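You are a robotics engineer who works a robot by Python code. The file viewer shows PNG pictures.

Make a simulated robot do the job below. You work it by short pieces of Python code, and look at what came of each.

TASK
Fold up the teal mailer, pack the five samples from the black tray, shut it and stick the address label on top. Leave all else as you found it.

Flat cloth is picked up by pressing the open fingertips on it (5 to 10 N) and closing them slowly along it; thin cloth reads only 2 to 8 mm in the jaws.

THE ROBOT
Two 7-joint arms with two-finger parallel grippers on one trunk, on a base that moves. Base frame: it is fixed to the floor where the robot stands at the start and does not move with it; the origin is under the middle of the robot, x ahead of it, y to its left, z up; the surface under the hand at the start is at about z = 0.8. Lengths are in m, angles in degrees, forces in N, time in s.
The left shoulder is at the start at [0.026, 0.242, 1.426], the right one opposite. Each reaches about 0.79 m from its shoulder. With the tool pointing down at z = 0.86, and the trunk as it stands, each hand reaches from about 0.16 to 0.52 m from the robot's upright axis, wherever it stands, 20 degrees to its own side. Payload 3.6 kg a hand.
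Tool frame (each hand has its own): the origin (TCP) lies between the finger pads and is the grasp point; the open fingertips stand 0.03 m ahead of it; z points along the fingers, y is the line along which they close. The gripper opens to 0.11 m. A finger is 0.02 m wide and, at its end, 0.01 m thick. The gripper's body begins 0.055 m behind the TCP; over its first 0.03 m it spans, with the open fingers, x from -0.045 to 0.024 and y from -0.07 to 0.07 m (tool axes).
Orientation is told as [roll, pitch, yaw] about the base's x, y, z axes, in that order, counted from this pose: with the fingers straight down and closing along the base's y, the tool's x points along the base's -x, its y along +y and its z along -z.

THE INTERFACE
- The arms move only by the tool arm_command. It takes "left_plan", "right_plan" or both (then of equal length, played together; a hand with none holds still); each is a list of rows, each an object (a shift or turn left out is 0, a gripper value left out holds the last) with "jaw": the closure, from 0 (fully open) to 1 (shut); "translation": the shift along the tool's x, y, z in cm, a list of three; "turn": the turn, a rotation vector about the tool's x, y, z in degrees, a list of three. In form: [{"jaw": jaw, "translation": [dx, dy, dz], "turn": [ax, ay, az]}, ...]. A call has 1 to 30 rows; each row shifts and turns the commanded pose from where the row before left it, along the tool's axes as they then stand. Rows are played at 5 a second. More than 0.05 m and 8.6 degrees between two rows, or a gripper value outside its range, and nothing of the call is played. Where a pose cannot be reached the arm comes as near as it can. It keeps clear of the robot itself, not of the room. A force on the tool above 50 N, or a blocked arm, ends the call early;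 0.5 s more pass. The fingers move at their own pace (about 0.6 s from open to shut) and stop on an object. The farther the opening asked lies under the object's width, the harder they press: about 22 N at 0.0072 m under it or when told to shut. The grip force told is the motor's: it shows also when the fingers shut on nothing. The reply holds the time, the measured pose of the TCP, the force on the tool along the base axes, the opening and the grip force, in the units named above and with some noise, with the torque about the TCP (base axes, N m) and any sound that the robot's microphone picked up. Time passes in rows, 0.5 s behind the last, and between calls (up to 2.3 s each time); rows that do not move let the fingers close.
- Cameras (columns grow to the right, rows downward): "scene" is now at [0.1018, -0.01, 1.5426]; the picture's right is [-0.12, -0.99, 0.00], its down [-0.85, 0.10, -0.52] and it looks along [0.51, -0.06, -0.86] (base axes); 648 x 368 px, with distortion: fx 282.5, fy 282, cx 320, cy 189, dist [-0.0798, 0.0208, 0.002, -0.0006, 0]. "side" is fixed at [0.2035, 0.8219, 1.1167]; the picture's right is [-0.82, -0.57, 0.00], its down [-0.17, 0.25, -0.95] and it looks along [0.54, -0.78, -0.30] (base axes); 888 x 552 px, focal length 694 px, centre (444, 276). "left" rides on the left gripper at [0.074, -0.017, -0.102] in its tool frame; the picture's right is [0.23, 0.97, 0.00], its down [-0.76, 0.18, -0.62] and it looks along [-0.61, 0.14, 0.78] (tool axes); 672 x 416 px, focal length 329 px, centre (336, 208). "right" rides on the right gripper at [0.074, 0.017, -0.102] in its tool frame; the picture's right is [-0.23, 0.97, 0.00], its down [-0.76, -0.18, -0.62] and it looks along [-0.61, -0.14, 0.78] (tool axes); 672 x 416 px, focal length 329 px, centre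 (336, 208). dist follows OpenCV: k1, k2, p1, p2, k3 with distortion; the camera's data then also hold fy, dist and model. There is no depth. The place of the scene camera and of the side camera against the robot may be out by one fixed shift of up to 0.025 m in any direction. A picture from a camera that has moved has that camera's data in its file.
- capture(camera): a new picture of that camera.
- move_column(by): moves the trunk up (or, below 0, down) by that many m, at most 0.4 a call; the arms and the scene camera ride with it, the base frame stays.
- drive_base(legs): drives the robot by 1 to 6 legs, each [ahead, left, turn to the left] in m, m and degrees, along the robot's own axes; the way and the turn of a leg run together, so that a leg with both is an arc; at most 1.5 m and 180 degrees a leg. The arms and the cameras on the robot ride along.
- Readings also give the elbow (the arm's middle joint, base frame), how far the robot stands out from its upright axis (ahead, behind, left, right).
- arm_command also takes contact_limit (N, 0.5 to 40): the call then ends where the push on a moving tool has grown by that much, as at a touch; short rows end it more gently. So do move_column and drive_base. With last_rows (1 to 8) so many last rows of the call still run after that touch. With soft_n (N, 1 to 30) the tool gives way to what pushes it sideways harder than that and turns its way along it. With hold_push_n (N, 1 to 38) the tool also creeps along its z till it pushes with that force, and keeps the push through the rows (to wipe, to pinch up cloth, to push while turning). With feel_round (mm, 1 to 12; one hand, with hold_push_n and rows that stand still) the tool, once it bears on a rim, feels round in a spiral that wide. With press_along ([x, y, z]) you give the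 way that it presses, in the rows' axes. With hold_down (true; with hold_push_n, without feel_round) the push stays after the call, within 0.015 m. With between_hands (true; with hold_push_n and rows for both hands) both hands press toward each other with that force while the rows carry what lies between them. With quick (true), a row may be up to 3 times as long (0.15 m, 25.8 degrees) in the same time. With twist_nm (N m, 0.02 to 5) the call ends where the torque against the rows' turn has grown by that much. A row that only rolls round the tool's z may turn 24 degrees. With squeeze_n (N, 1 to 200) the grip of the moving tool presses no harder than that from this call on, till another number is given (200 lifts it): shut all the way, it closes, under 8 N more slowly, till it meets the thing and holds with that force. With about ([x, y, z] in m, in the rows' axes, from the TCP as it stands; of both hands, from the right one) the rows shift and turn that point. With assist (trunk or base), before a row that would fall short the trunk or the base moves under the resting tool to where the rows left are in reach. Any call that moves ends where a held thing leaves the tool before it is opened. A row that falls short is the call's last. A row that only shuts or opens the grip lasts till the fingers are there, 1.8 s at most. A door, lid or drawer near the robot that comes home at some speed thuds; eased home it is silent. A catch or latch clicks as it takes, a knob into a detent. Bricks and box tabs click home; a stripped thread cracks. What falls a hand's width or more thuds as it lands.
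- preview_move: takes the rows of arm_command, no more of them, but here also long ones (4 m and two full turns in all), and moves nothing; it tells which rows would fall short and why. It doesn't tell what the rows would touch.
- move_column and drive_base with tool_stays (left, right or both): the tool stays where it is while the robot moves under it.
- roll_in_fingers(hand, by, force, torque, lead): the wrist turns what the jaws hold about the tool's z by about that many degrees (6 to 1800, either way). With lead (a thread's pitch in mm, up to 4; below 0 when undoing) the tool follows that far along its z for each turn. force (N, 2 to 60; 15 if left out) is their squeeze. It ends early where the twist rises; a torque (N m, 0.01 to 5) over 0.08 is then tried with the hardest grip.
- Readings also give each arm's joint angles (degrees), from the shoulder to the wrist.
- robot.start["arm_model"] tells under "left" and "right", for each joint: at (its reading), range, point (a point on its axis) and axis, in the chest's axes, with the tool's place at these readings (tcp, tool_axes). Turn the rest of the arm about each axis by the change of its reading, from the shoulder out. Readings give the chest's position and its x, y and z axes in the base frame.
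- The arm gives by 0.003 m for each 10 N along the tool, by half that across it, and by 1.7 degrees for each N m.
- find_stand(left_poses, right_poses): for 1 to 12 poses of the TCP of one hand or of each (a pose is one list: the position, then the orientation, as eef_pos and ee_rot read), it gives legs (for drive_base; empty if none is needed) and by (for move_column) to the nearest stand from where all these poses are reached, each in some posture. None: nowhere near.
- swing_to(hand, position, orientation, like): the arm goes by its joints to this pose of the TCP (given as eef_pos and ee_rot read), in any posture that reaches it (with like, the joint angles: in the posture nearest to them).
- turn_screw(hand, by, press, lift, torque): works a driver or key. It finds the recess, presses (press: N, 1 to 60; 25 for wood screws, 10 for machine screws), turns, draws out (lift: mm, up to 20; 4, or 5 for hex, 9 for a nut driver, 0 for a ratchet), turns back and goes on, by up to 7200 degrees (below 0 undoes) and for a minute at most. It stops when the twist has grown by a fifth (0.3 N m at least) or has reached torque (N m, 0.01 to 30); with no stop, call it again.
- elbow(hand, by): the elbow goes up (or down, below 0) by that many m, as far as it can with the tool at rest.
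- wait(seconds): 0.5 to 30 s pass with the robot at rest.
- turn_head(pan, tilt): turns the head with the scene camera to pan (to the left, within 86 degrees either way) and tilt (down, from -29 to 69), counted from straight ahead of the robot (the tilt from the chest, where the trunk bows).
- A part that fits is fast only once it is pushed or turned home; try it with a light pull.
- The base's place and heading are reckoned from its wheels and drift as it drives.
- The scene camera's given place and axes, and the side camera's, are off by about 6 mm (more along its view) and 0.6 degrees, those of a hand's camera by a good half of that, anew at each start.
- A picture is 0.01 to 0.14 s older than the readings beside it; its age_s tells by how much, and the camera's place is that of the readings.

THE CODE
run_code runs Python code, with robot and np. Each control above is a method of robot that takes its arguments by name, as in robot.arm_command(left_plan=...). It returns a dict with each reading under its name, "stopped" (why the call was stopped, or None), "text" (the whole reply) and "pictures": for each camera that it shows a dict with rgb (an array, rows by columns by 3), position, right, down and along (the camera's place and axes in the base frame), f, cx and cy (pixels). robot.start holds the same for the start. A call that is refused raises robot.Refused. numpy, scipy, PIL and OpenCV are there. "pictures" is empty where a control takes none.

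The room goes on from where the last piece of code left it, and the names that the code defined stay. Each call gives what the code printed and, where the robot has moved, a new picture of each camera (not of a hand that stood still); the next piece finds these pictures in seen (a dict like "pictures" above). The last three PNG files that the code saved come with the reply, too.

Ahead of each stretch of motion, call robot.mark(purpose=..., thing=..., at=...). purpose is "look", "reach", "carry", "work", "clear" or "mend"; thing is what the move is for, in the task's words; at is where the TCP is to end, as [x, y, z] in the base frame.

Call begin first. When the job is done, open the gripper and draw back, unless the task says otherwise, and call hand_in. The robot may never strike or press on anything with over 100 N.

Request:
begin()

```text
The code runs in /workdir/runs/start0.
time: 0.0
left_eef_pos: [0.3901, 0.1317, 1.062]
left_ee_rot: [0.0, 0.1, 0.0]
left_force: [0.4, 0.0, -0.2]
left_moment: [0.0, 0.0, -0.01]
left_grip_width: 0.11
left_finger_force: 0.1
left_joint angles: [20.3, 5.7, -25.8, 103.3, 88.1, -162.8, 103.3]
left_elbow: [0.1572, 0.2605, 1.1424]
right_eef_pos: [0.4736, -0.2697, 1.117]
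right_ee_rot: [0.0, 0.0, -0.1]
right_force: [0.1, 0.0, -0.6]
right_moment: [0.0, -0.03, -0.01]
right_grip_width: 0.1099
right_finger_force: 0.0
right_joint angles: [36.3, -14.9, 21.9, 90.5, 79.6, 162.5, 82.9]
right_elbow: [0.2239, -0.173, 1.1937]
trunk travel left (down, up): [-0.54, 0.223]
robot x, y, heading: [0.0015, 0.0026, -0.1]
stands out: [0.523, 0.27, 0.32, 0.339]
chest position: [0.0061, -0.0002, 1.4291]
chest axes: [[0.9998, 0.0, -0.0174], [0.0, 1.0, 0.0], [0.0174, 0.0, 0.9998]]
head pan, tilt: [-6.8, 58.9]
at 0 s; pictures: scene, right, left, side
```

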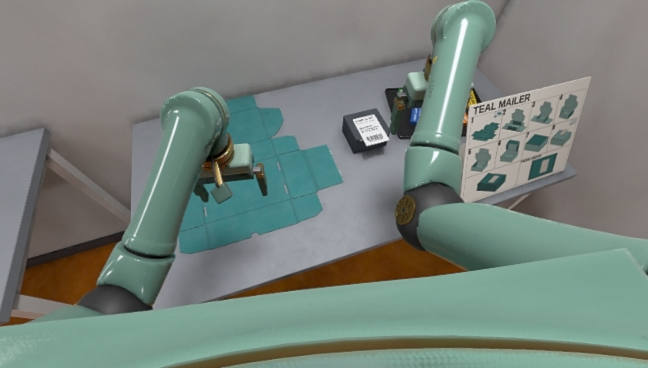

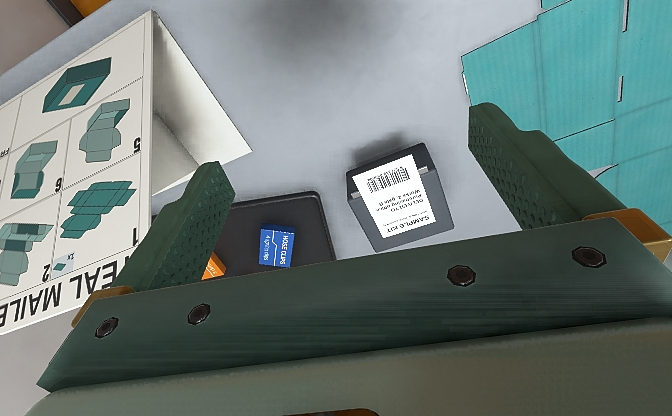

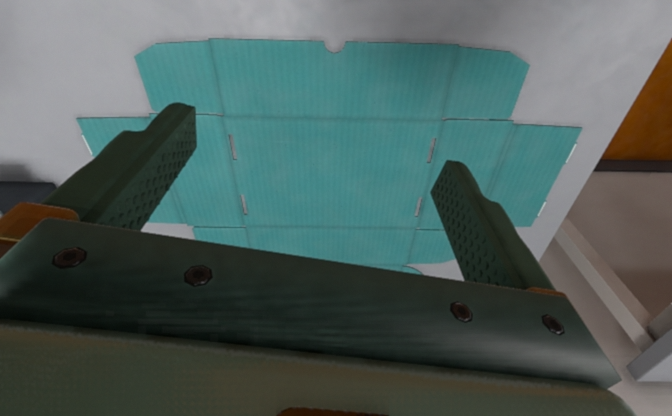

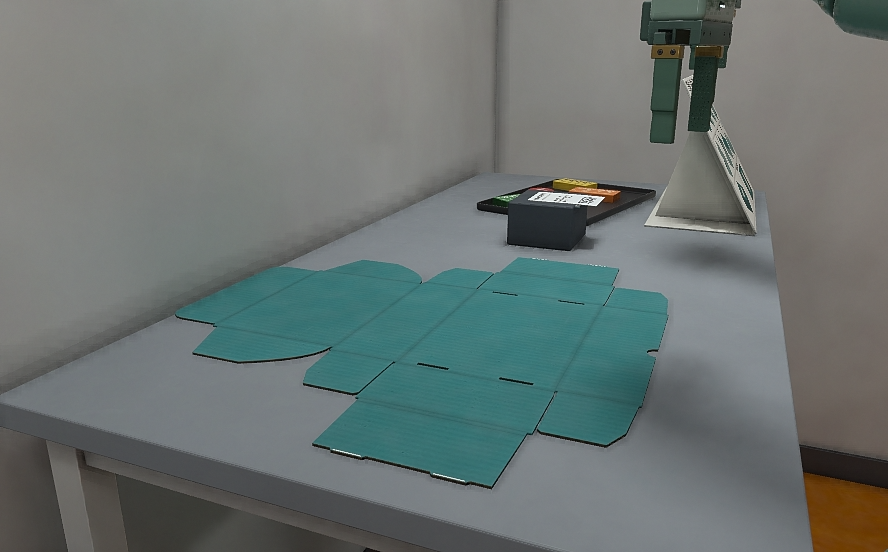

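```python
from PIL import Image
import cv2, json
S=robot.start
print(S.keys())
for k,p in S['pictures'].items():
    print(k,{a:(b if a!='rgb' else b.shape) for a,b in p.items()})
    Image.fromarray(p['rgb']).save(f'start_{k}.png')
print(S['arm_model'])
def crop(p,box,s,name):
    im=Image.fromarray(p['rgb'] if isinstance(p,dict) else p).crop(box)
    im=im.resize((int(im.width*s),int(im.height*s)),Image.LANCZOS); im.save(name)
crop(S['pictures']['scene'],(450,65,600,215),7,'card.png')
crop(S['pictures']['right'],(0,0,200,340),4,'card2.png')
crop(S['pictures']['scene'],(120,50,480,310),3.5,'sc.png')
```

```text
dict_keys(['stopped', 'text', 'time', 'left_eef_pos', 'left_ee_rot', 'left_force', 'left_moment', 'left_grip_width', 'left_finger_force', 'left_joint angles', 'left_elbow', 'right_eef_pos', 'right_ee_rot', 'right_force', 'right_moment', 'right_grip_width', 'right_finger_force', 'right_joint angles', 'right_elbow', 'trunk travel left (down, up)', 'robot x, y, heading', 'stands out', 'chest position', 'chest axes', 'head pan, tilt', 'pictures', 'arm_model'])
scene {'position': array([ 0.1018, -0.01  ,  1.5426]), 'right': array([-0.1192, -0.9929,  0.    ]), 'down': array([-0.8501,  0.102 , -0.5167]), 'along': array([ 0.513 , -0.0616, -0.8562]), 'f': 282.5, 'cx': 320.0, 'cy': 189.0, 'fy': 282.0, 'dist': array([-0.0798,  0.0208,  0.002 , -0.0006,  0.    ]), 'model': 'radial', 'age_s': 0.022, 'rgb': (368, 648, 3)}
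right {'position': array([ 0.3995, -0.2506,  1.2183]), 'right': array([ 2.275e-01,  9.738e-01, -5.000e-04]), 'down': array([ 0.7619, -0.1777,  0.6229]), 'along': array([ 0.6065, -0.142 , -0.7823]), 'f': 329.4, 'cx': 336.0, 'cy': 208.0, 'age_s': 0.029, 'rgb': (416, 672, 3)}
left {'position': array([0.3154, 0.1137, 1.1627]), 'right': array([-0.2286,  0.9735,  0.001 ]), 'down': array([0.7618, 0.1783, 0.6229]), 'along': array([ 0.6061,  0.1432, -0.7823]), 'f': 329.4, 'cx': 336.0, 'cy': 208.0, 'age_s': 0.044, 'rgb': (416, 672, 3)}
side {'position': array([0.2035, 0.8219, 1.1167]), 'right': array([-0.8233, -0.5677,  0.    ]), 'down': array([-0.1724,  0.2501, -0.9527]), 'along': array([ 0.5409, -0.7843, -0.3038]), 'f': 693.8, 'cx': 444.0, 'cy': 276.0, 'age_s': 0.073, 'rgb': (552, 888, 3)}
{'left': {'at': [20.25, 5.7, -25.77, 103.29, 88.07, -162.77, 103.27], 'range': [[-66.0, 170.0], [-23.0, 147.0], [-147.0, 147.0], [2.0, 144.0], [-164.0, 164.0], [-164.0, 164.0], [-172.0, 172.0]], 'point': [[0.0195, 0.1737, -0.0017], [0.0195, 0.2417, -0.0017], [0.0518, 0.251, -0.0891], [0.1521, 0.2601, -0.2851], [0.2375, 0.2191, -0.2656], [0.3858, 0.1321, -0.1718], [0.3867, 0.1322, -0.2268]], 'axis': [[0.0, -1.0, 0.0], [0.938, 0.0, 0.3465], [-0.3448, -0.0993, 0.9334], [-0.3769, -0.8961, -0.2345], [-0.7574, 0.4439, -0.4789], [-0.8513, 0.1984, 0.4857], [-0.0171, -0.0003, 0.9999]], 'slides': [False, False, False, False, False, False, False], 'tcp': [0.3891, 0.1322, -0.3618], 'tool_axes': [[-0.9999, -0.0003, -0.0171], [-0.0003, 1.0, 0.0003], [0.0171, 0.0003, -0.9999]]}, 'right': {'at': [36.33, -14.85, 21.89, 90.46, 79.56, 162.51, 82.95], 'range': [[-66.0, 170.0], [-23.0, 147.0], [-147.0, 147.0], [2.0, 144.0], [-164.0, 164.0], [-164.0, 164.0], [-172.0, 172.0]], 'point': [[0.0195, -0.1737, -0.0017], [0.0195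, -0.2417, -0.0017], [0.0731, -0.2177, -0.0746], [0.2217, -0.1722, -0.2309], [0.3122, -0.1983, -0.2093], [0.4688, -0.2692, -0.1154], [0.4698, -0.2692, -0.1704]], 'axis': [[0.0, -1.0, 0.0], [-0.8054, 0.0, -0.5927], [0.5729, 0.2563, -0.7785], [-0.1594, -0.8969, -0.4126], [0.7994, -0.3625, 0.4792], [0.8681, -0.1063, -0.4848], [0.0178, 0.0003, -0.9998]], 'slides': [False, False, False, False, False, False, False], 'tcp': [0.4722, -0.2692, -0.3054], 'tool_axes': [[-0.9998, 0.0001, -0.0178], [0.0001, 1.0, 0.0003], [0.0178, 0.0003, -0.9998]]}}
at 0 s; pictures: card.png, card2.png, sc.png
```

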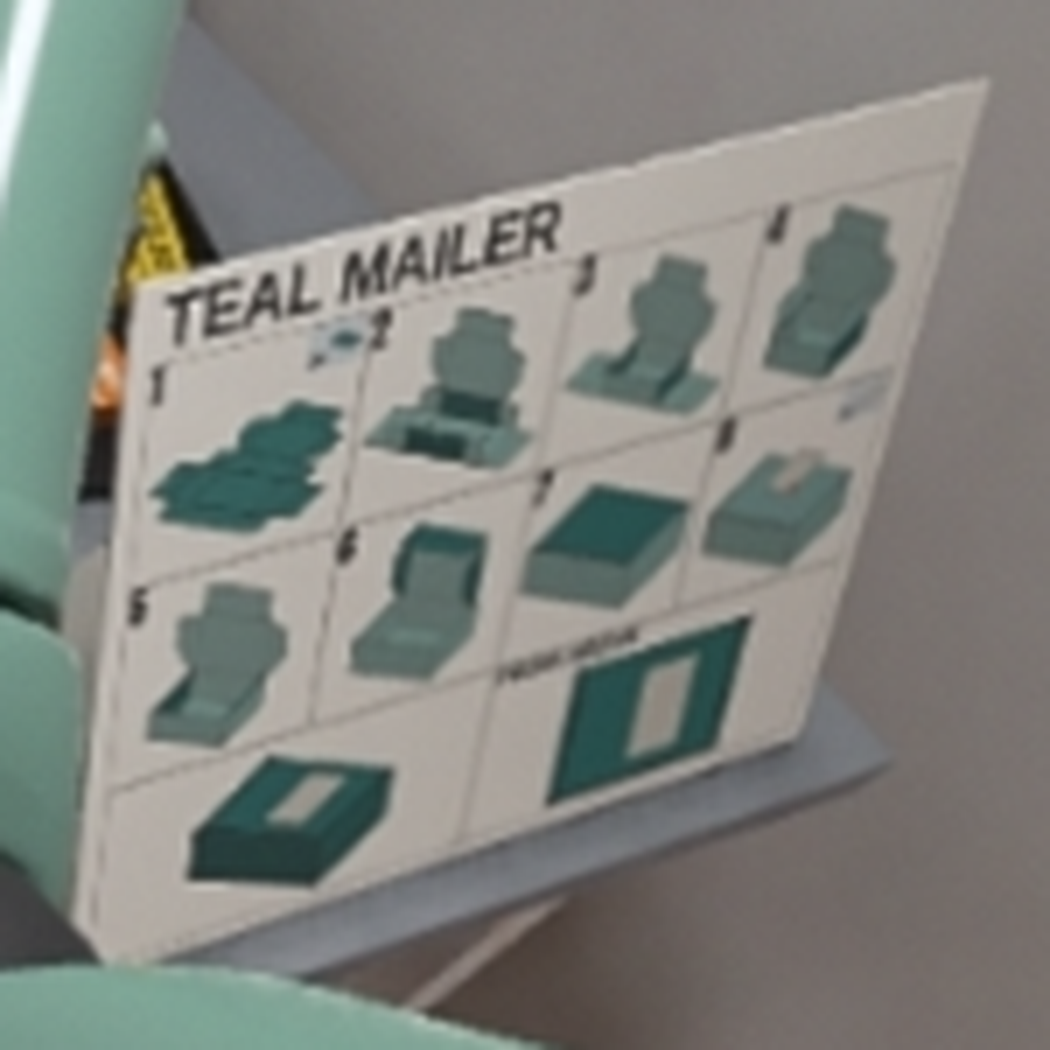

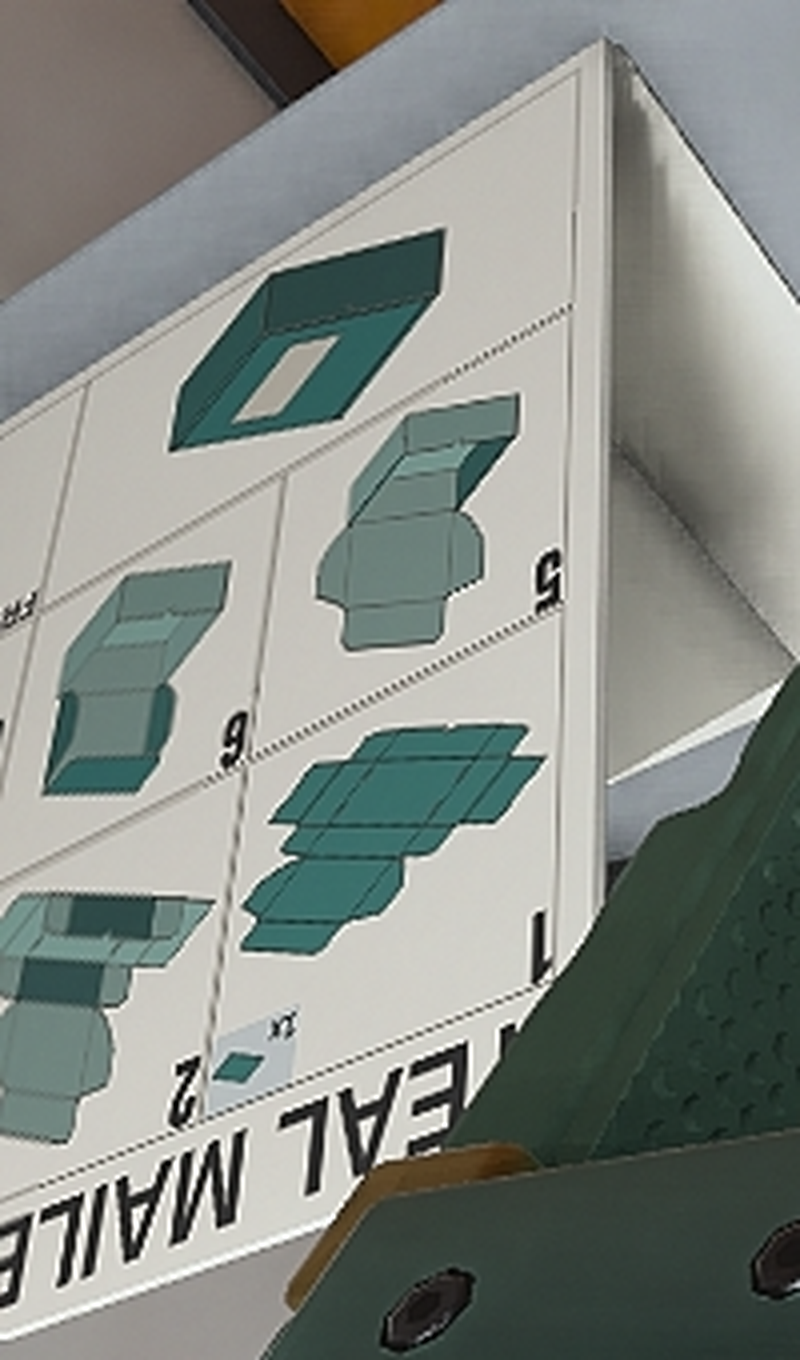

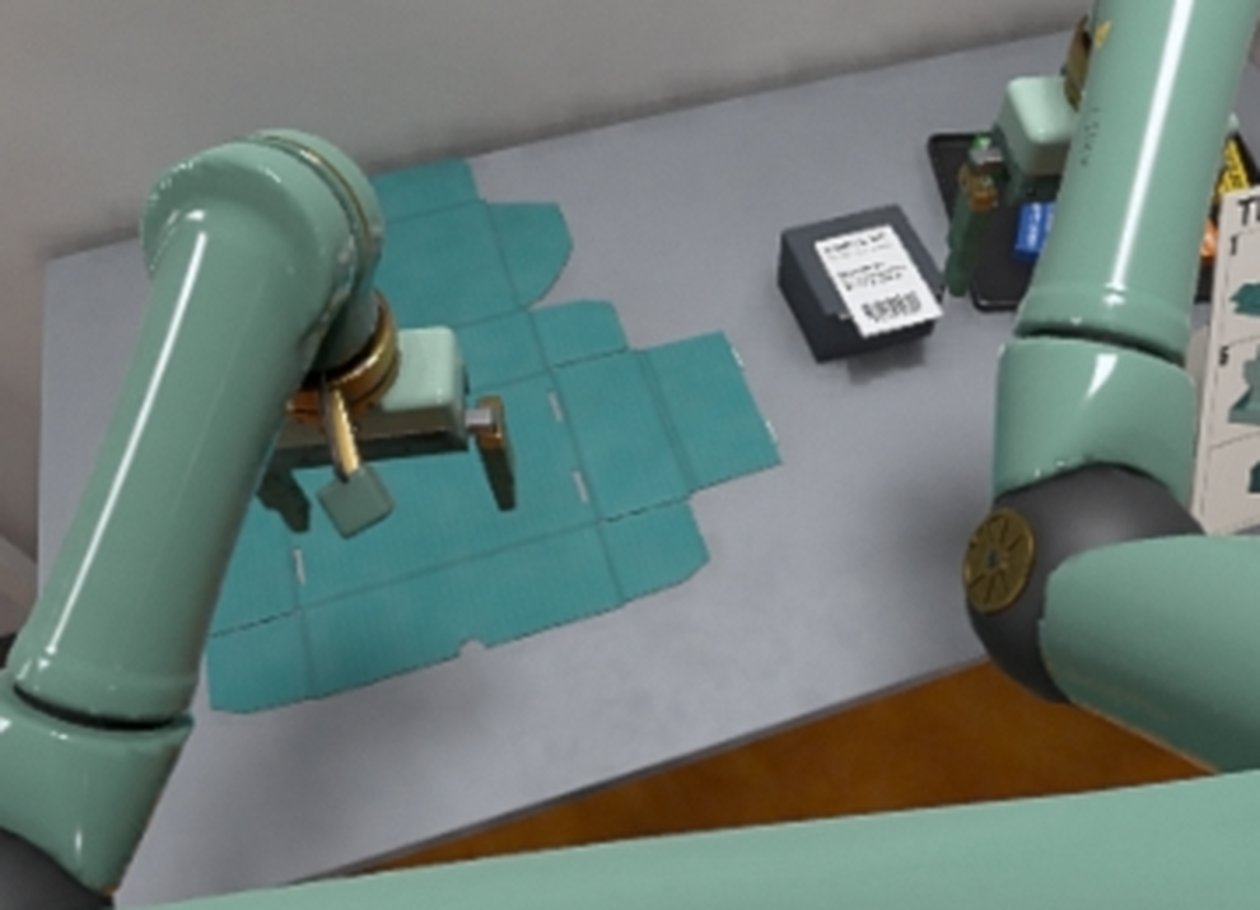

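```python
def proj(p,P):
    P=np.atleast_2d(np.asarray(P,float)); d=P-p['position']
    x=d@p['right']; y=d@p['down']; z=d@p['along']
    a=x/z; b=y/z
    if 'dist' in p:
        k1,k2,p1,p2,k3=p['dist']; r2=a*a+b*b
        f=1+k1*r2+k2*r2*r2+k3*r2**3
        a,b=a*f+2*p1*a*b+p2*(r2+2*a*a), b*f+p1*(r2+2*b*b)+2*p2*a*b
    u=p['f']*a+p['cx']; v=p.get('fy',p['f'])*b+p['cy']
    u=np.where(z>0,u,-1e4)
    return np.stack([u,v],1)
def ray(p,uv):
    u,v=uv
    a=(u-p['cx'])/p['f']; b=(v-p['cy'])/p.get('fy',p['f'])
    if 'dist' in p:
        K=np.array([[p['f'],0,p['cx']],[0,p['fy'],p['cy']],[0,0,1]])
        a,b=cv2.undistortPoints(np.array([[[u,v]]],float),K,p['dist'])[0,0]
    d=a*p['right']+b*p['down']+p['along']; return d/np.linalg.norm(d)
def onz(p,uv,z):
    d=ray(p,uv); return p['position']+d*(z-p['position'][2])/d[2]
def tri(obs):
    A=np.zeros((3,3));b=np.zeros(3)
    for p,uv in obs:
        d=ray(p,uv);M=np.eye(3)-np.outer(d,d);A+=M;b+=M@p['position']
    X=np.linalg.solve(A,b)
    return X,[np.round(proj(p,X)[0]-uv,1) for p,uv in obs]
def rect(p,z,xr,yr,res,name=None,grid=0.05):
    xs=np.arange(xr[1],xr[0],-res); ys=np.arange(yr[1],yr[0],-res)
    Y,X=np.meshgrid(ys,xs)
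    uv=proj(p,np.stack([X.ravel(),Y.ravel(),np.full(X.size,z)],1)).astype(np.float32)
    im=cv2.remap(p['rgb'],uv[:,0].reshape(X.shape),uv[:,1].reshape(X.shape),cv2.INTER_CUBIC)
    if grid:
        for x in np.arange(np.ceil(xr[0]/grid)*grid,xr[1],grid):
            r=int(round((xr[1]-x)/res)); cv2.line(im,(0,r),(12,r),(255,255,0),1); cv2.putText(im,f'{x:.2f}',(14,r+4),0,0.4,(255,255,0),1)
            for y in np.arange(np.ceil(yr[0]/grid)*grid,yr[1],grid):
                c=int(round((yr[1]-y)/res)); cv2.circle(im,(c,r),1,(255,0,0),-1)
        for y in np.arange(np.ceil(yr[0]/grid)*grid,yr[1],grid):
            c=int(round((yr[1]-y)/res)); cv2.line(im,(c,0),(c,12),(255,255,0),1); cv2.putText(im,f'{y:.2f}',(c-15,24),0,0.4,(255,255,0),1)
    if name: Image.fromarray(im).save(name)
    return im
P0=S['pictures']
for k in ['scene','left','side']:
    rect(P0[k],0.8,(0.2,0.9),(-0.25,0.55),0.0007,f'r_{k}.png')
```

```text
at 0 s; pictures: r_scene.png, r_left.png, r_side.png
```

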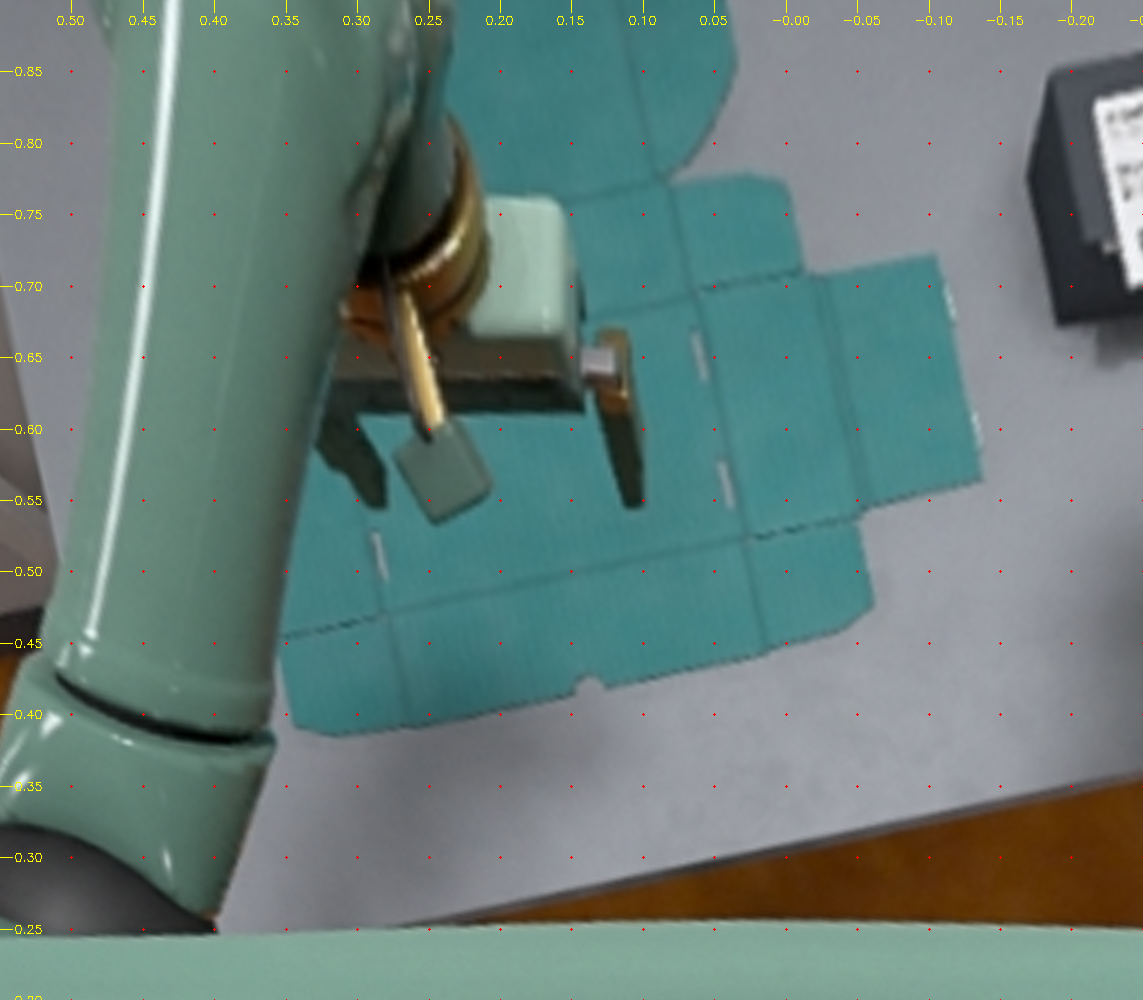

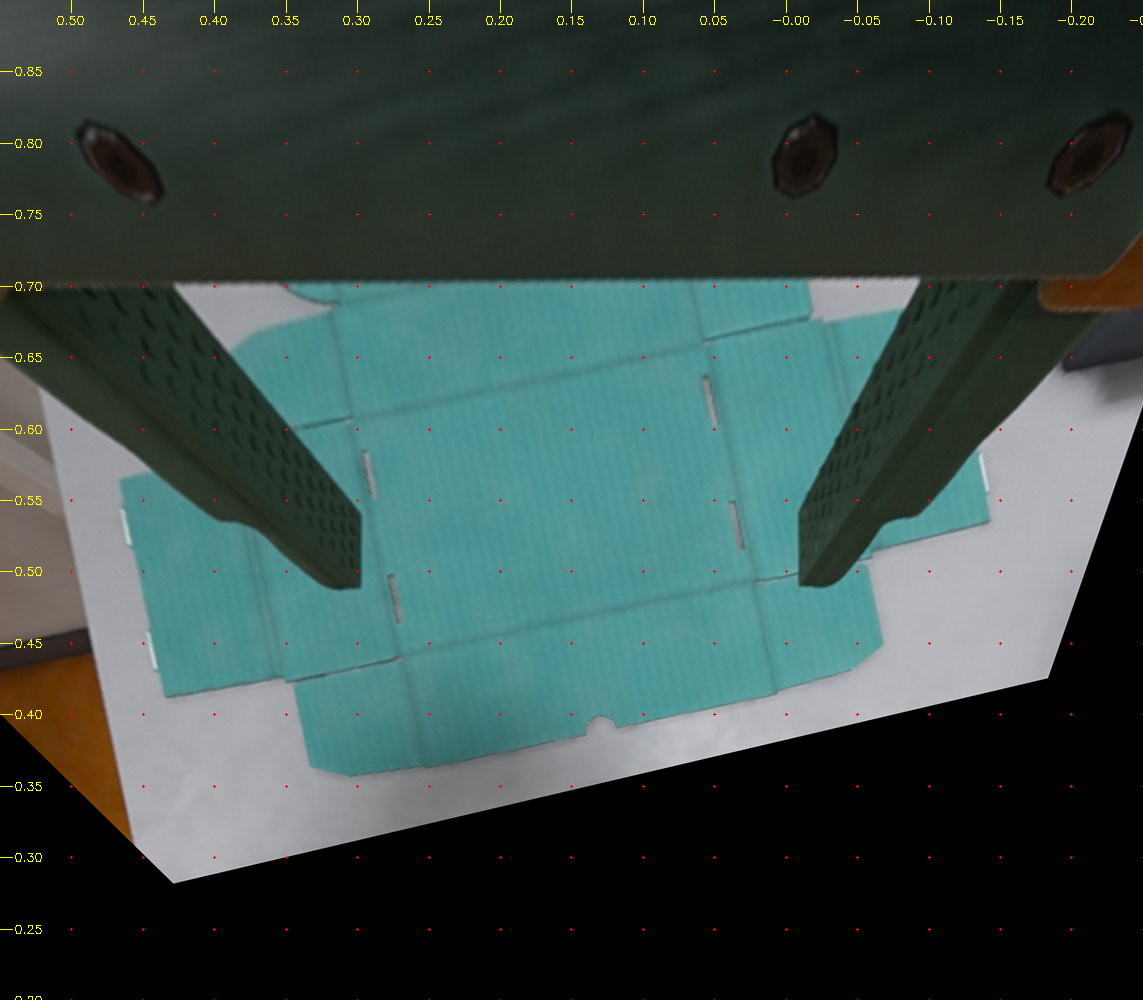

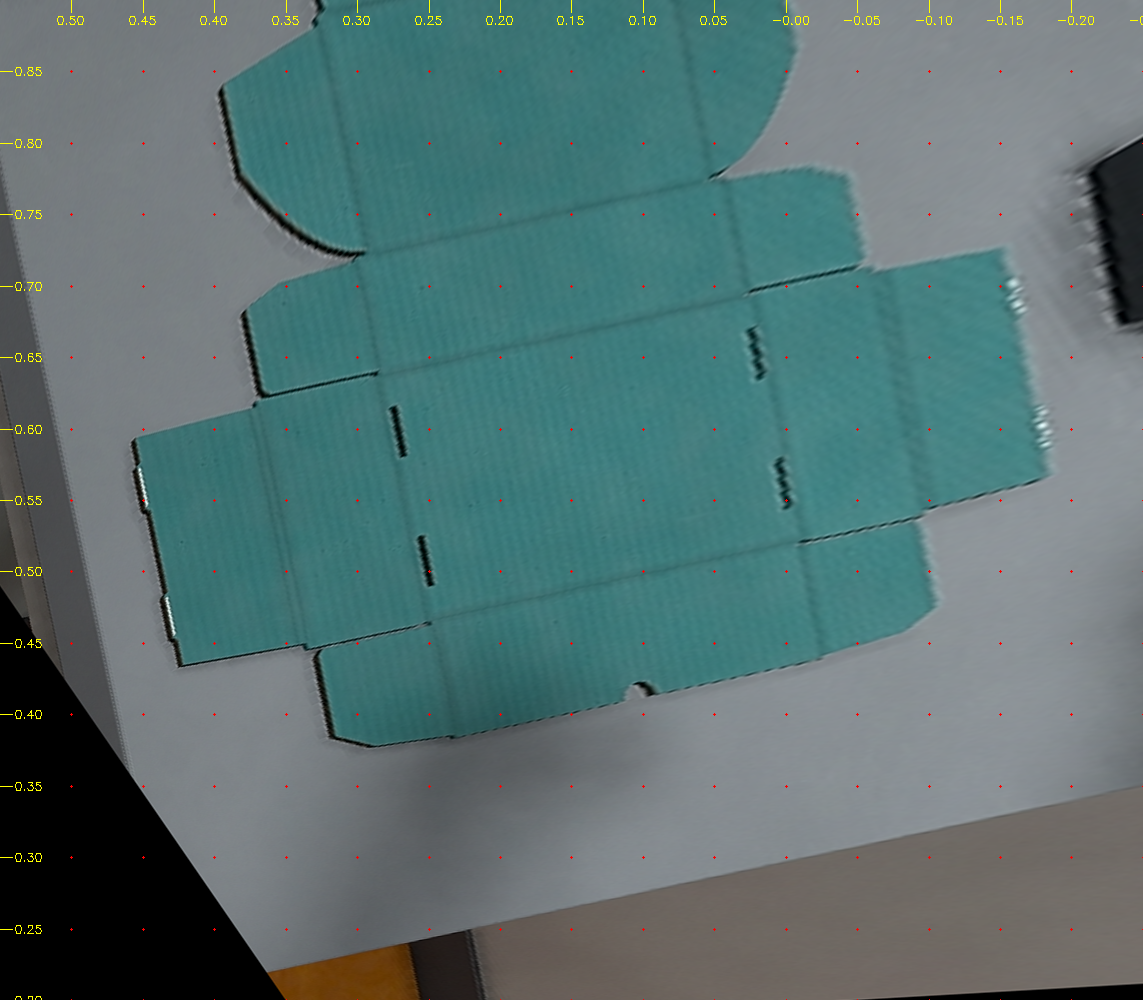

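```python
def cap(cam,n=1):
    ims=[]
    for i in range(n):
        r=robot.capture(camera=cam); p=r['pictures'][cam]; ims.append(p['rgb'].astype(float))
    p=dict(p); p['rgb']=np.clip(np.mean(ims,0),0,255).astype(np.uint8); return p
A0={k:cap(k,4) for k in ['scene','left','right','side']}
crop(A0['side'],(160,240,440,420),4.5,'a.png')
crop(A0['side'],(400,240,690,500),4.2,'b.png')
crop(A0['side'],(460,160,780,270),4,'c.png')
```

```text
at 0 s; pictures: a.png, b.png, c.png
```

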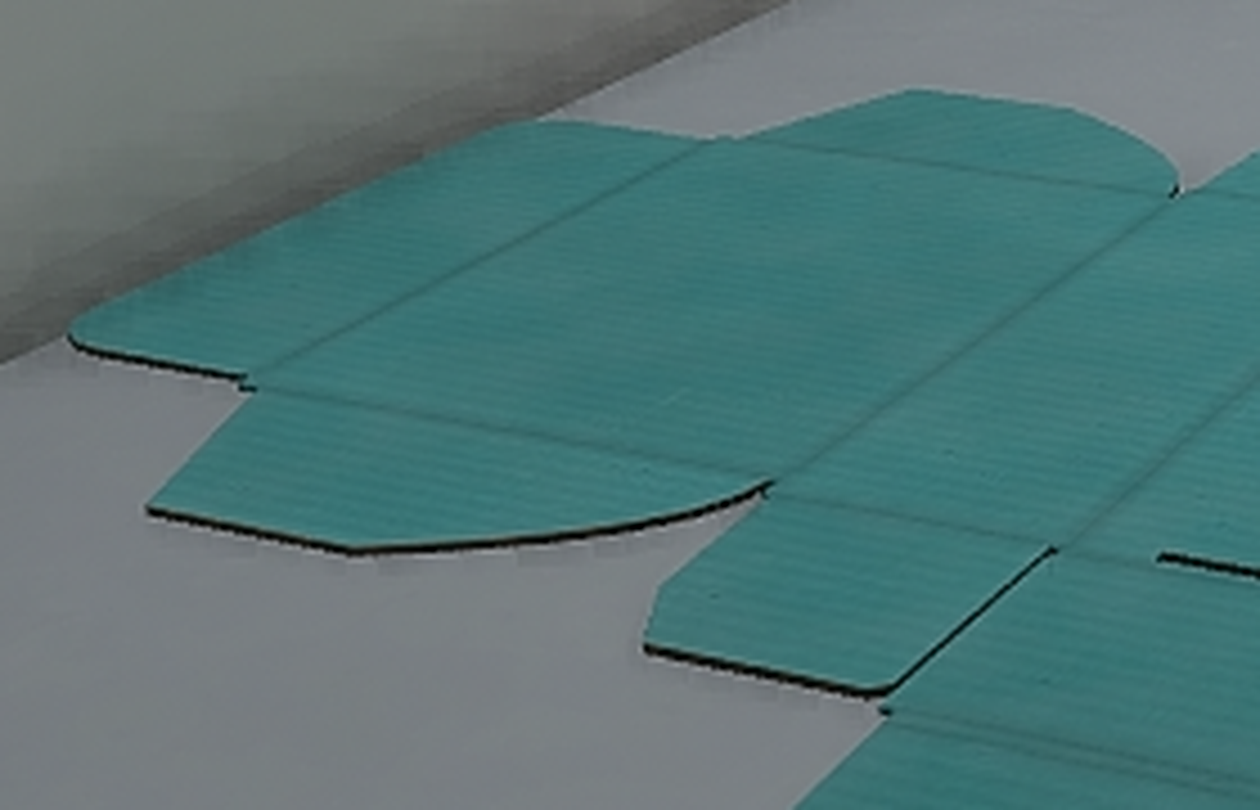

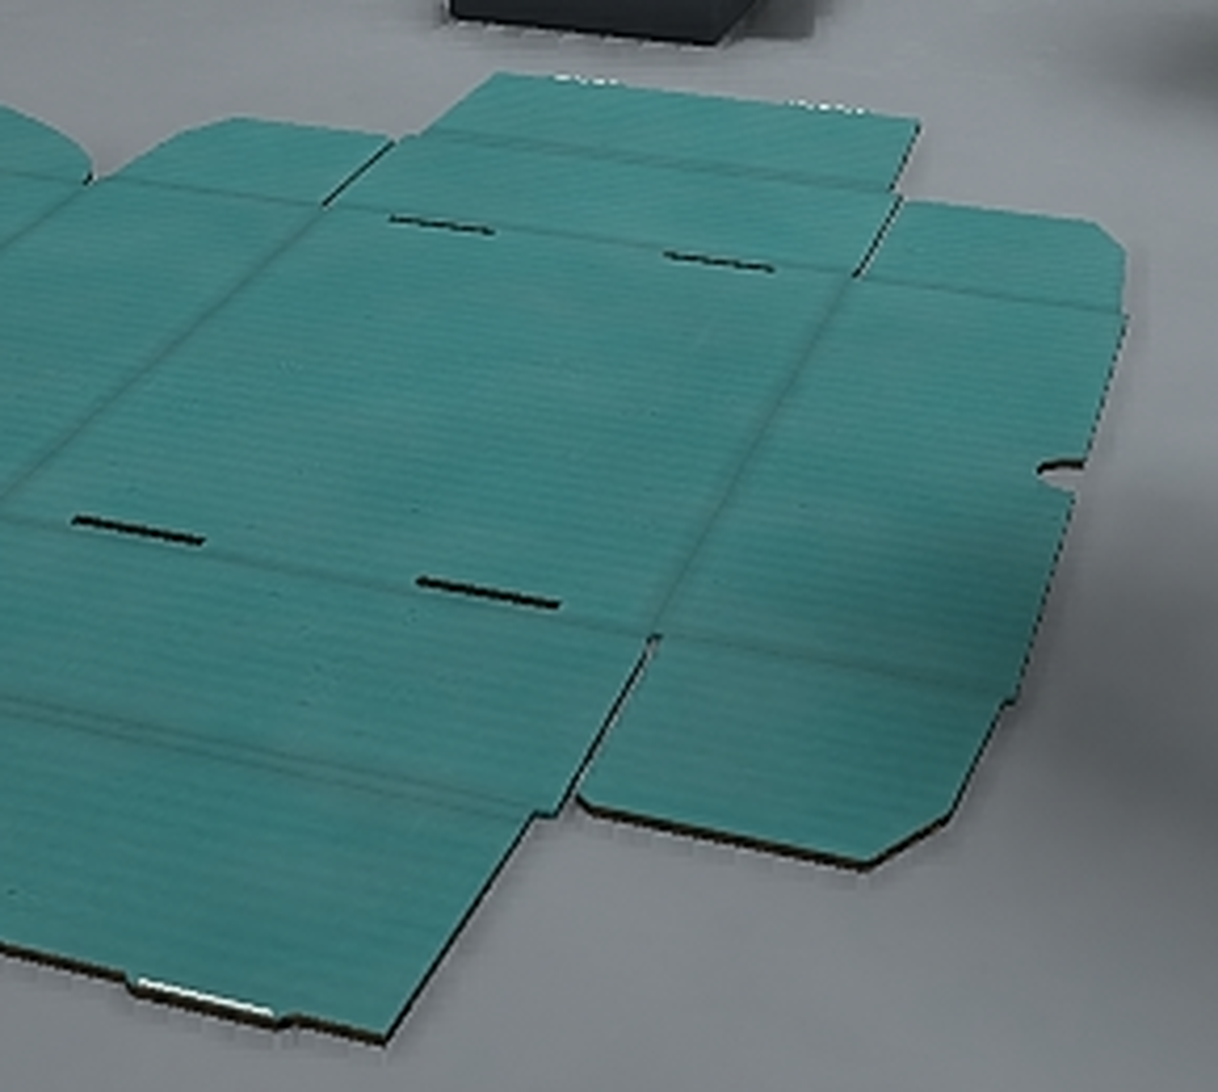

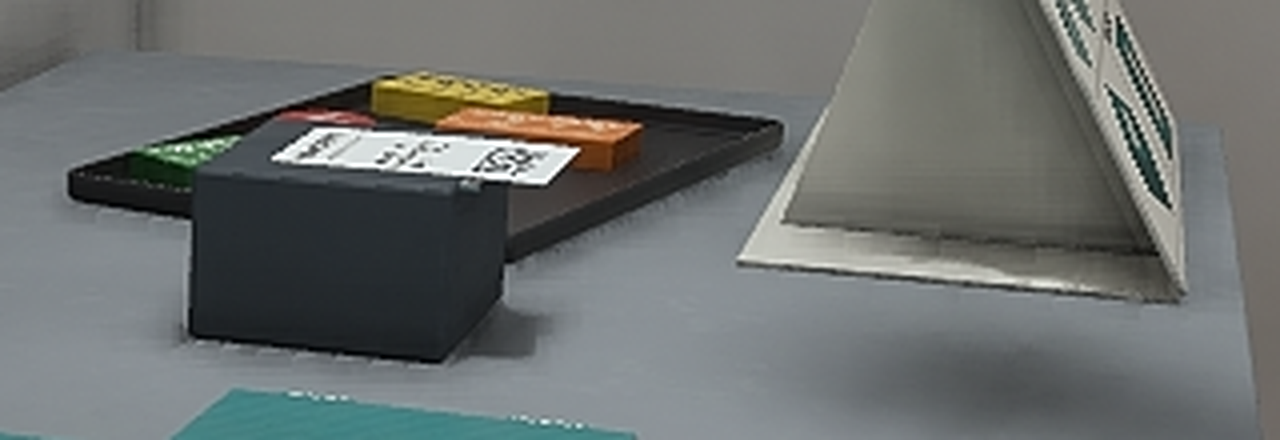

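```python
def Rz(a):
    a=np.radians(a); return np.array([[np.cos(a),-np.sin(a),0],[np.sin(a),np.cos(a),0],[0,0,1]])
def rectB(p,c,yaw,z,xr,yr,res,name=None,grid=0.02,gain=1.0):
    xs=xr[1]-res*np.arange(int((xr[1]-xr[0])/res)); ys=yr[1]-res*np.arange(int((yr[1]-yr[0])/res))
    Y,X=np.meshgrid(ys,xs)
    Pw=np.stack([X.ravel(),Y.ravel(),np.zeros(X.size)],1)@Rz(yaw).T+np.array([c[0],c[1],z])
    uv=proj(p,Pw).astype(np.float32)
    im=cv2.remap(p['rgb'],uv[:,0].reshape(X.shape),uv[:,1].reshape(X.shape),cv2.INTER_CUBIC)
    im=np.clip(im.astype(float)*gain,0,255).astype(np.uint8)
    if grid:
        for x in np.arange(np.ceil(xr[0]/grid)*grid,xr[1],grid):
            r=int(round((xr[1]-x)/res)); cv2.putText(im,f'{x*1000:.0f}',(2,r+4),0,0.35,(255,255,0),1)
            for y in np.arange(np.ceil(yr[0]/grid)*grid,yr[1],grid):
                cc=int(round((yr[1]-y)/res)); cv2.circle(im,(cc,r),1,(255,0,0),-1)
        for y in np.arange(np.ceil(yr[0]/grid)*grid,yr[1],grid):
            cc=int(round((yr[1]-y)/res)); cv2.putText(im,f'{y*1000:.0f}',(cc-12,12),0,0.35,(255,255,0),1)
    if name: Image.fromarray(im).save(name)
    return im
rectB(A0['left'],(0.551,0.163),12,0.8,(-0.2,0.16),(-0.32,0.32),0.0005,'a.png')
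rectB(A0['side'],(0.579,0.138),12,0.8,(-0.32,0.46),(-0.34,0.40),0.0005,'b.png',gain=1.4)
rectB(A0['scene'],(0.583,0.170),12,0.8,(-0.4,0.5),(-1.1,0.40),0.001,'c.png',grid=0.05)
```

```text
at 0 s; pictures: a.png, b.png, c.png
```

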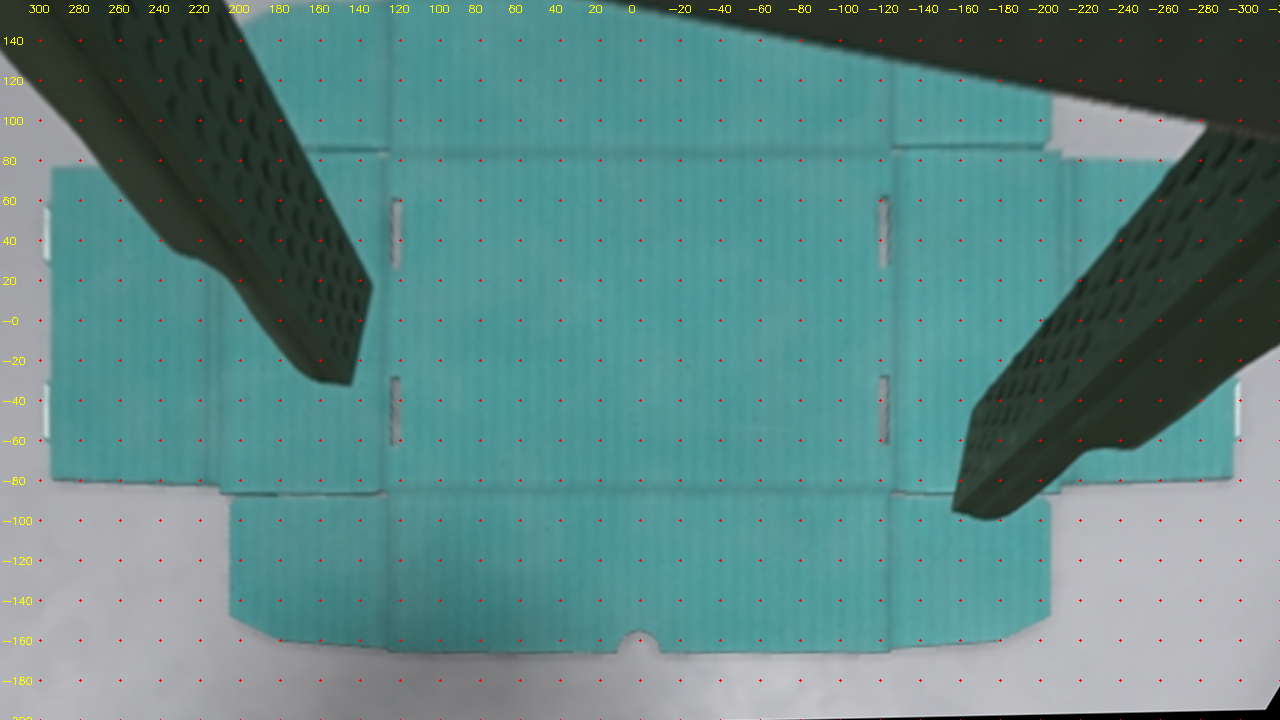

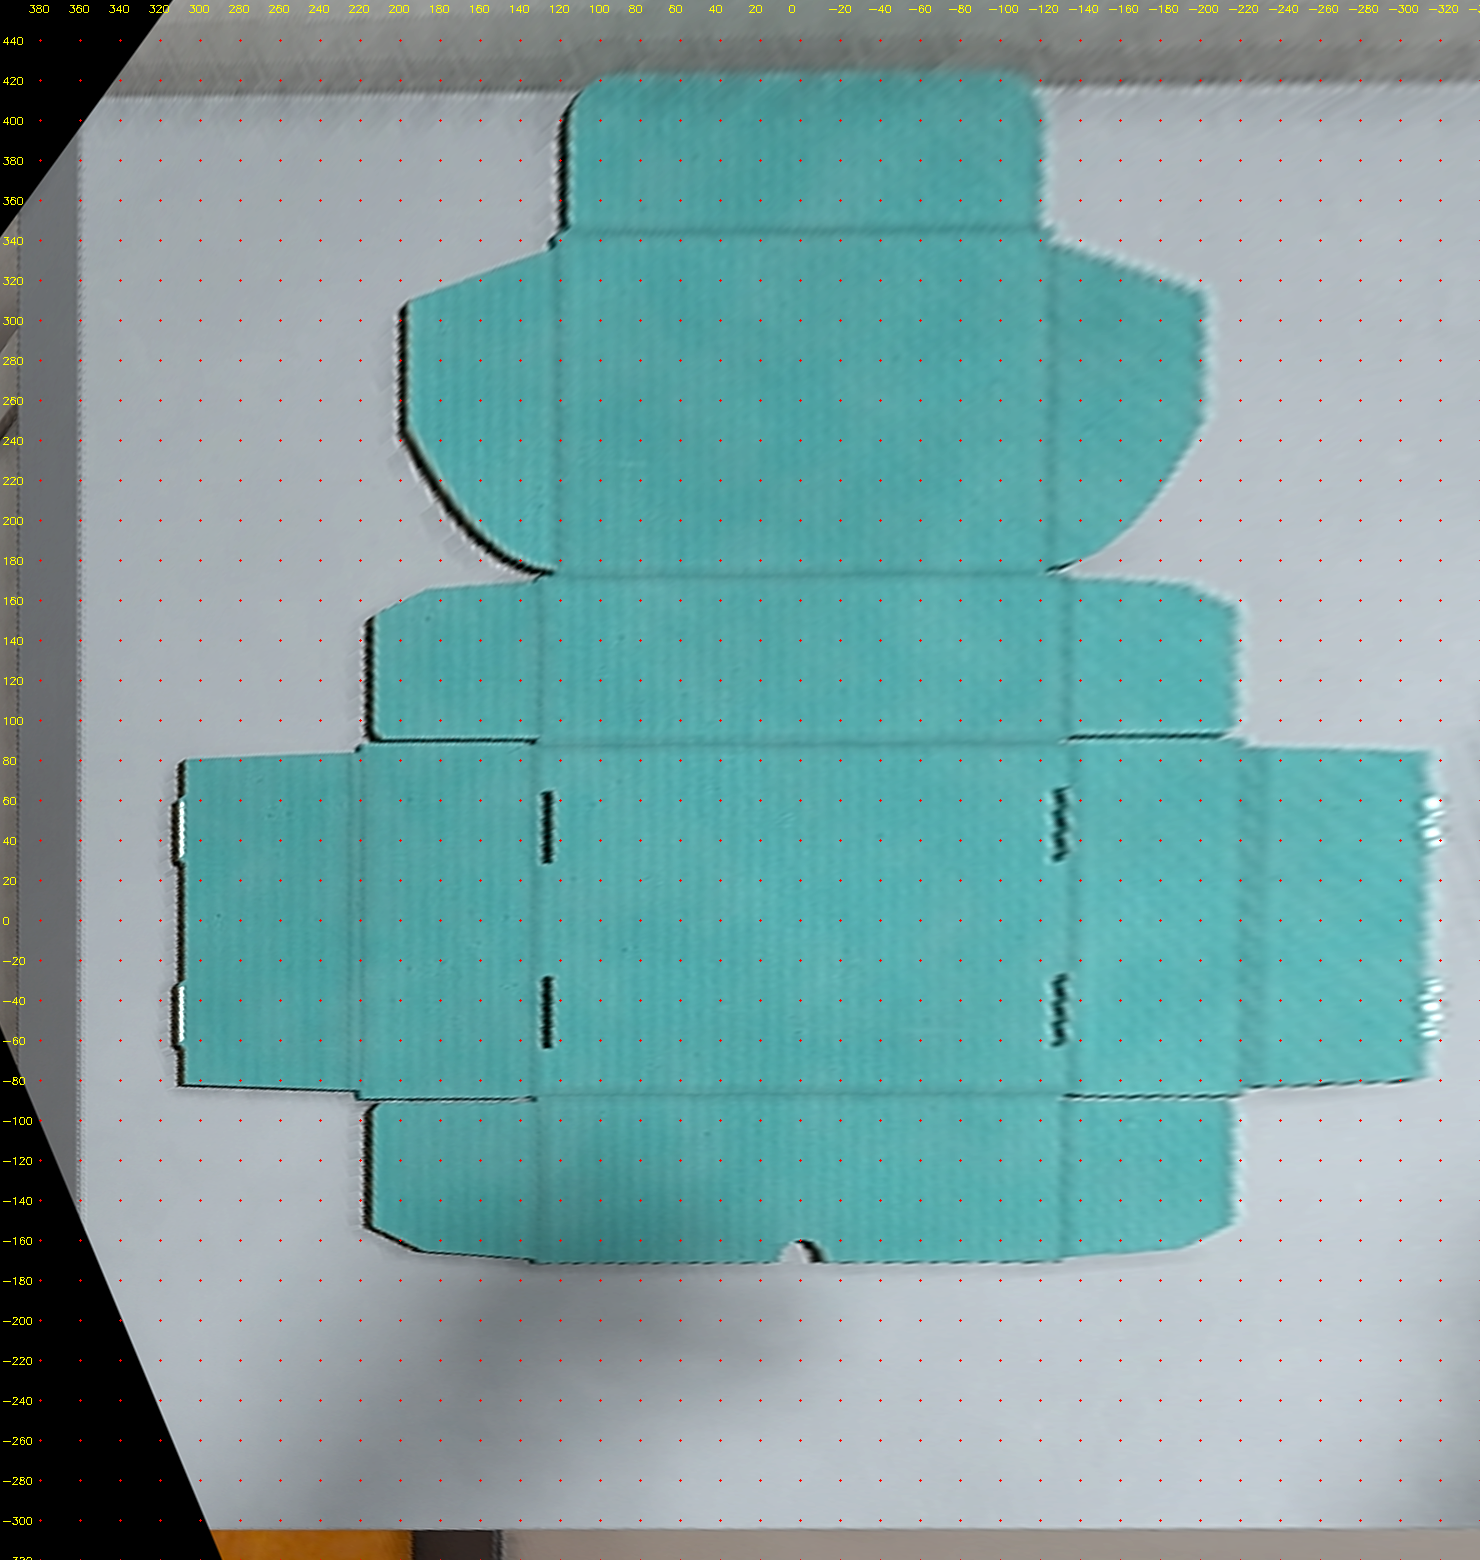

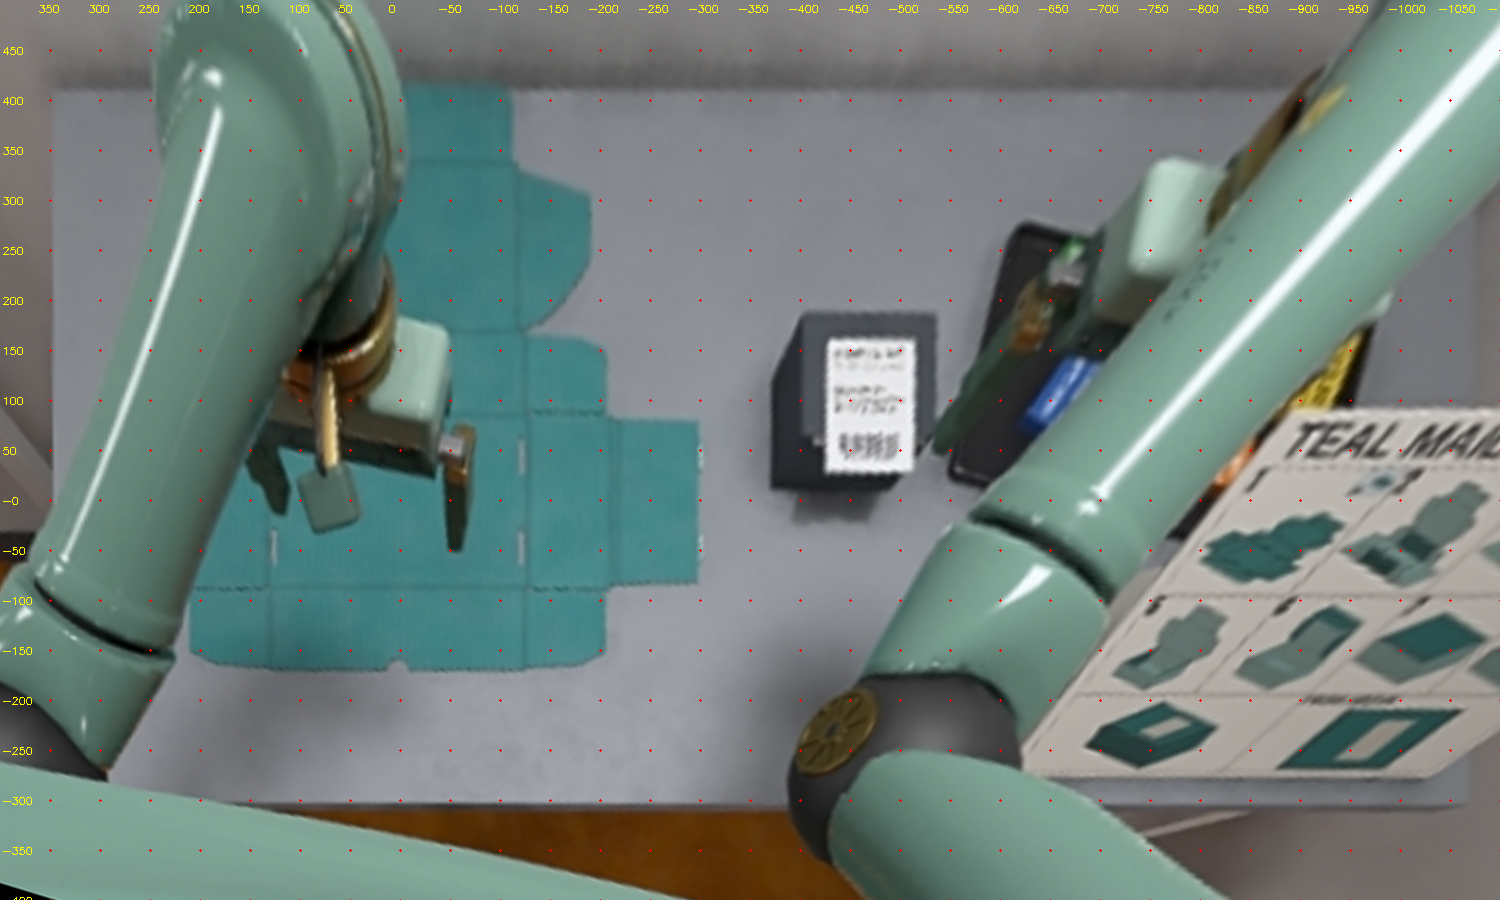

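```python
from scipy.spatial.transform import Rotation as Rot, Slerp
from scipy.optimize import least_squares
np.set_printoptions(precision=4,suppress=True,linewidth=160)
R0=np.diag([-1.,1,-1])
def Rx(a): return Rot.from_euler('x',a,degrees=True).as_matrix()
def Ry(a): return Rot.from_euler('y',a,degrees=True).as_matrix()
def rpy2R(e): return Rot.from_euler('xyz',e,degrees=True).as_matrix()@R0
def R2rpy(R): return Rot.from_matrix(R@R0.T).as_euler('xyz',degrees=True)
AM=S['arm_model']
def fk(side,q,chest):
    m=AM[side]; R=np.eye(3); t=np.zeros(3); pts=[]
    for i in range(7):
        p=np.array(m['point'][i]); a=np.array(m['axis'][i]); a=a/np.linalg.norm(a)
        pts.append(R@p+t)
        Ri=Rot.from_rotvec(a*np.radians(q[i]-m['at'][i])).as_matrix()
        t=R@(p-Ri@p)+t; R=R@Ri
    cp,cR=chest
    P=R@np.array(m['tcp'])+t; Rt=R@np.array(m['tool_axes']).T
    return cp+cR@P, cR@Rt, [cp+cR@x for x in pts]
def chest_of(r): return np.array(r['chest position']),np.array(r['chest axes']).T
for s in ['left','right']:
    P,R,pts=fk(s,S[s+'_joint angles'],chest_of(S)); print(P,R2rpy(R),pts[3],pts[5])
def pose(p,R): return list(map(float,p))+list(map(float,R2rpy(R)))
Bc=np.array([0.5506,0.1614,0.8]); Byaw=12.15
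def W(x,y,z): return Bc+Rz(Byaw)@np.array([x,y,z])
for x in [0,0.05,0.1,0.16,0.25]:
    r=robot.find_stand(left_poses=[pose(W(x,0.15,0.03),Rz(12)@R0),pose(W(-0.1,0.1,0.03),Rz(12)@R0)],right_poses=[pose(W(x,-0.15,0.03),Rz(12)@R0)])
    print(x,r['text'])
```

```text
[0.3891 0.1319 1.0609] [ 0.0257 -0.0314 -0.0124] [0.1535 0.2599 1.1415] [0.3889 0.1317 1.2509]
[ 0.4728 -0.269   1.1154] [ 0.0805 -0.0397  0.0723] [ 0.2236 -0.1721  1.1943] [ 0.4726 -0.2692  1.3055]
0 legs: [[0.075, 0.075, 0.0]]
by: -0.3
0.05 legs: [[0.075, 0.0, 0.0], [0.0, 0.0, 15.0]]
by: -0.3
0.1 legs: [[0.15, 0.0, 0.0], [0.0, 0.0, 15.0]]
by: -0.3
0.16 legs: [[0.15, 0.075, 0.0], [0.0, 0.0, 15.0]]
by: -0.3
0.25 legs: None
by: None
at 0 s; pictures: scene, side
```

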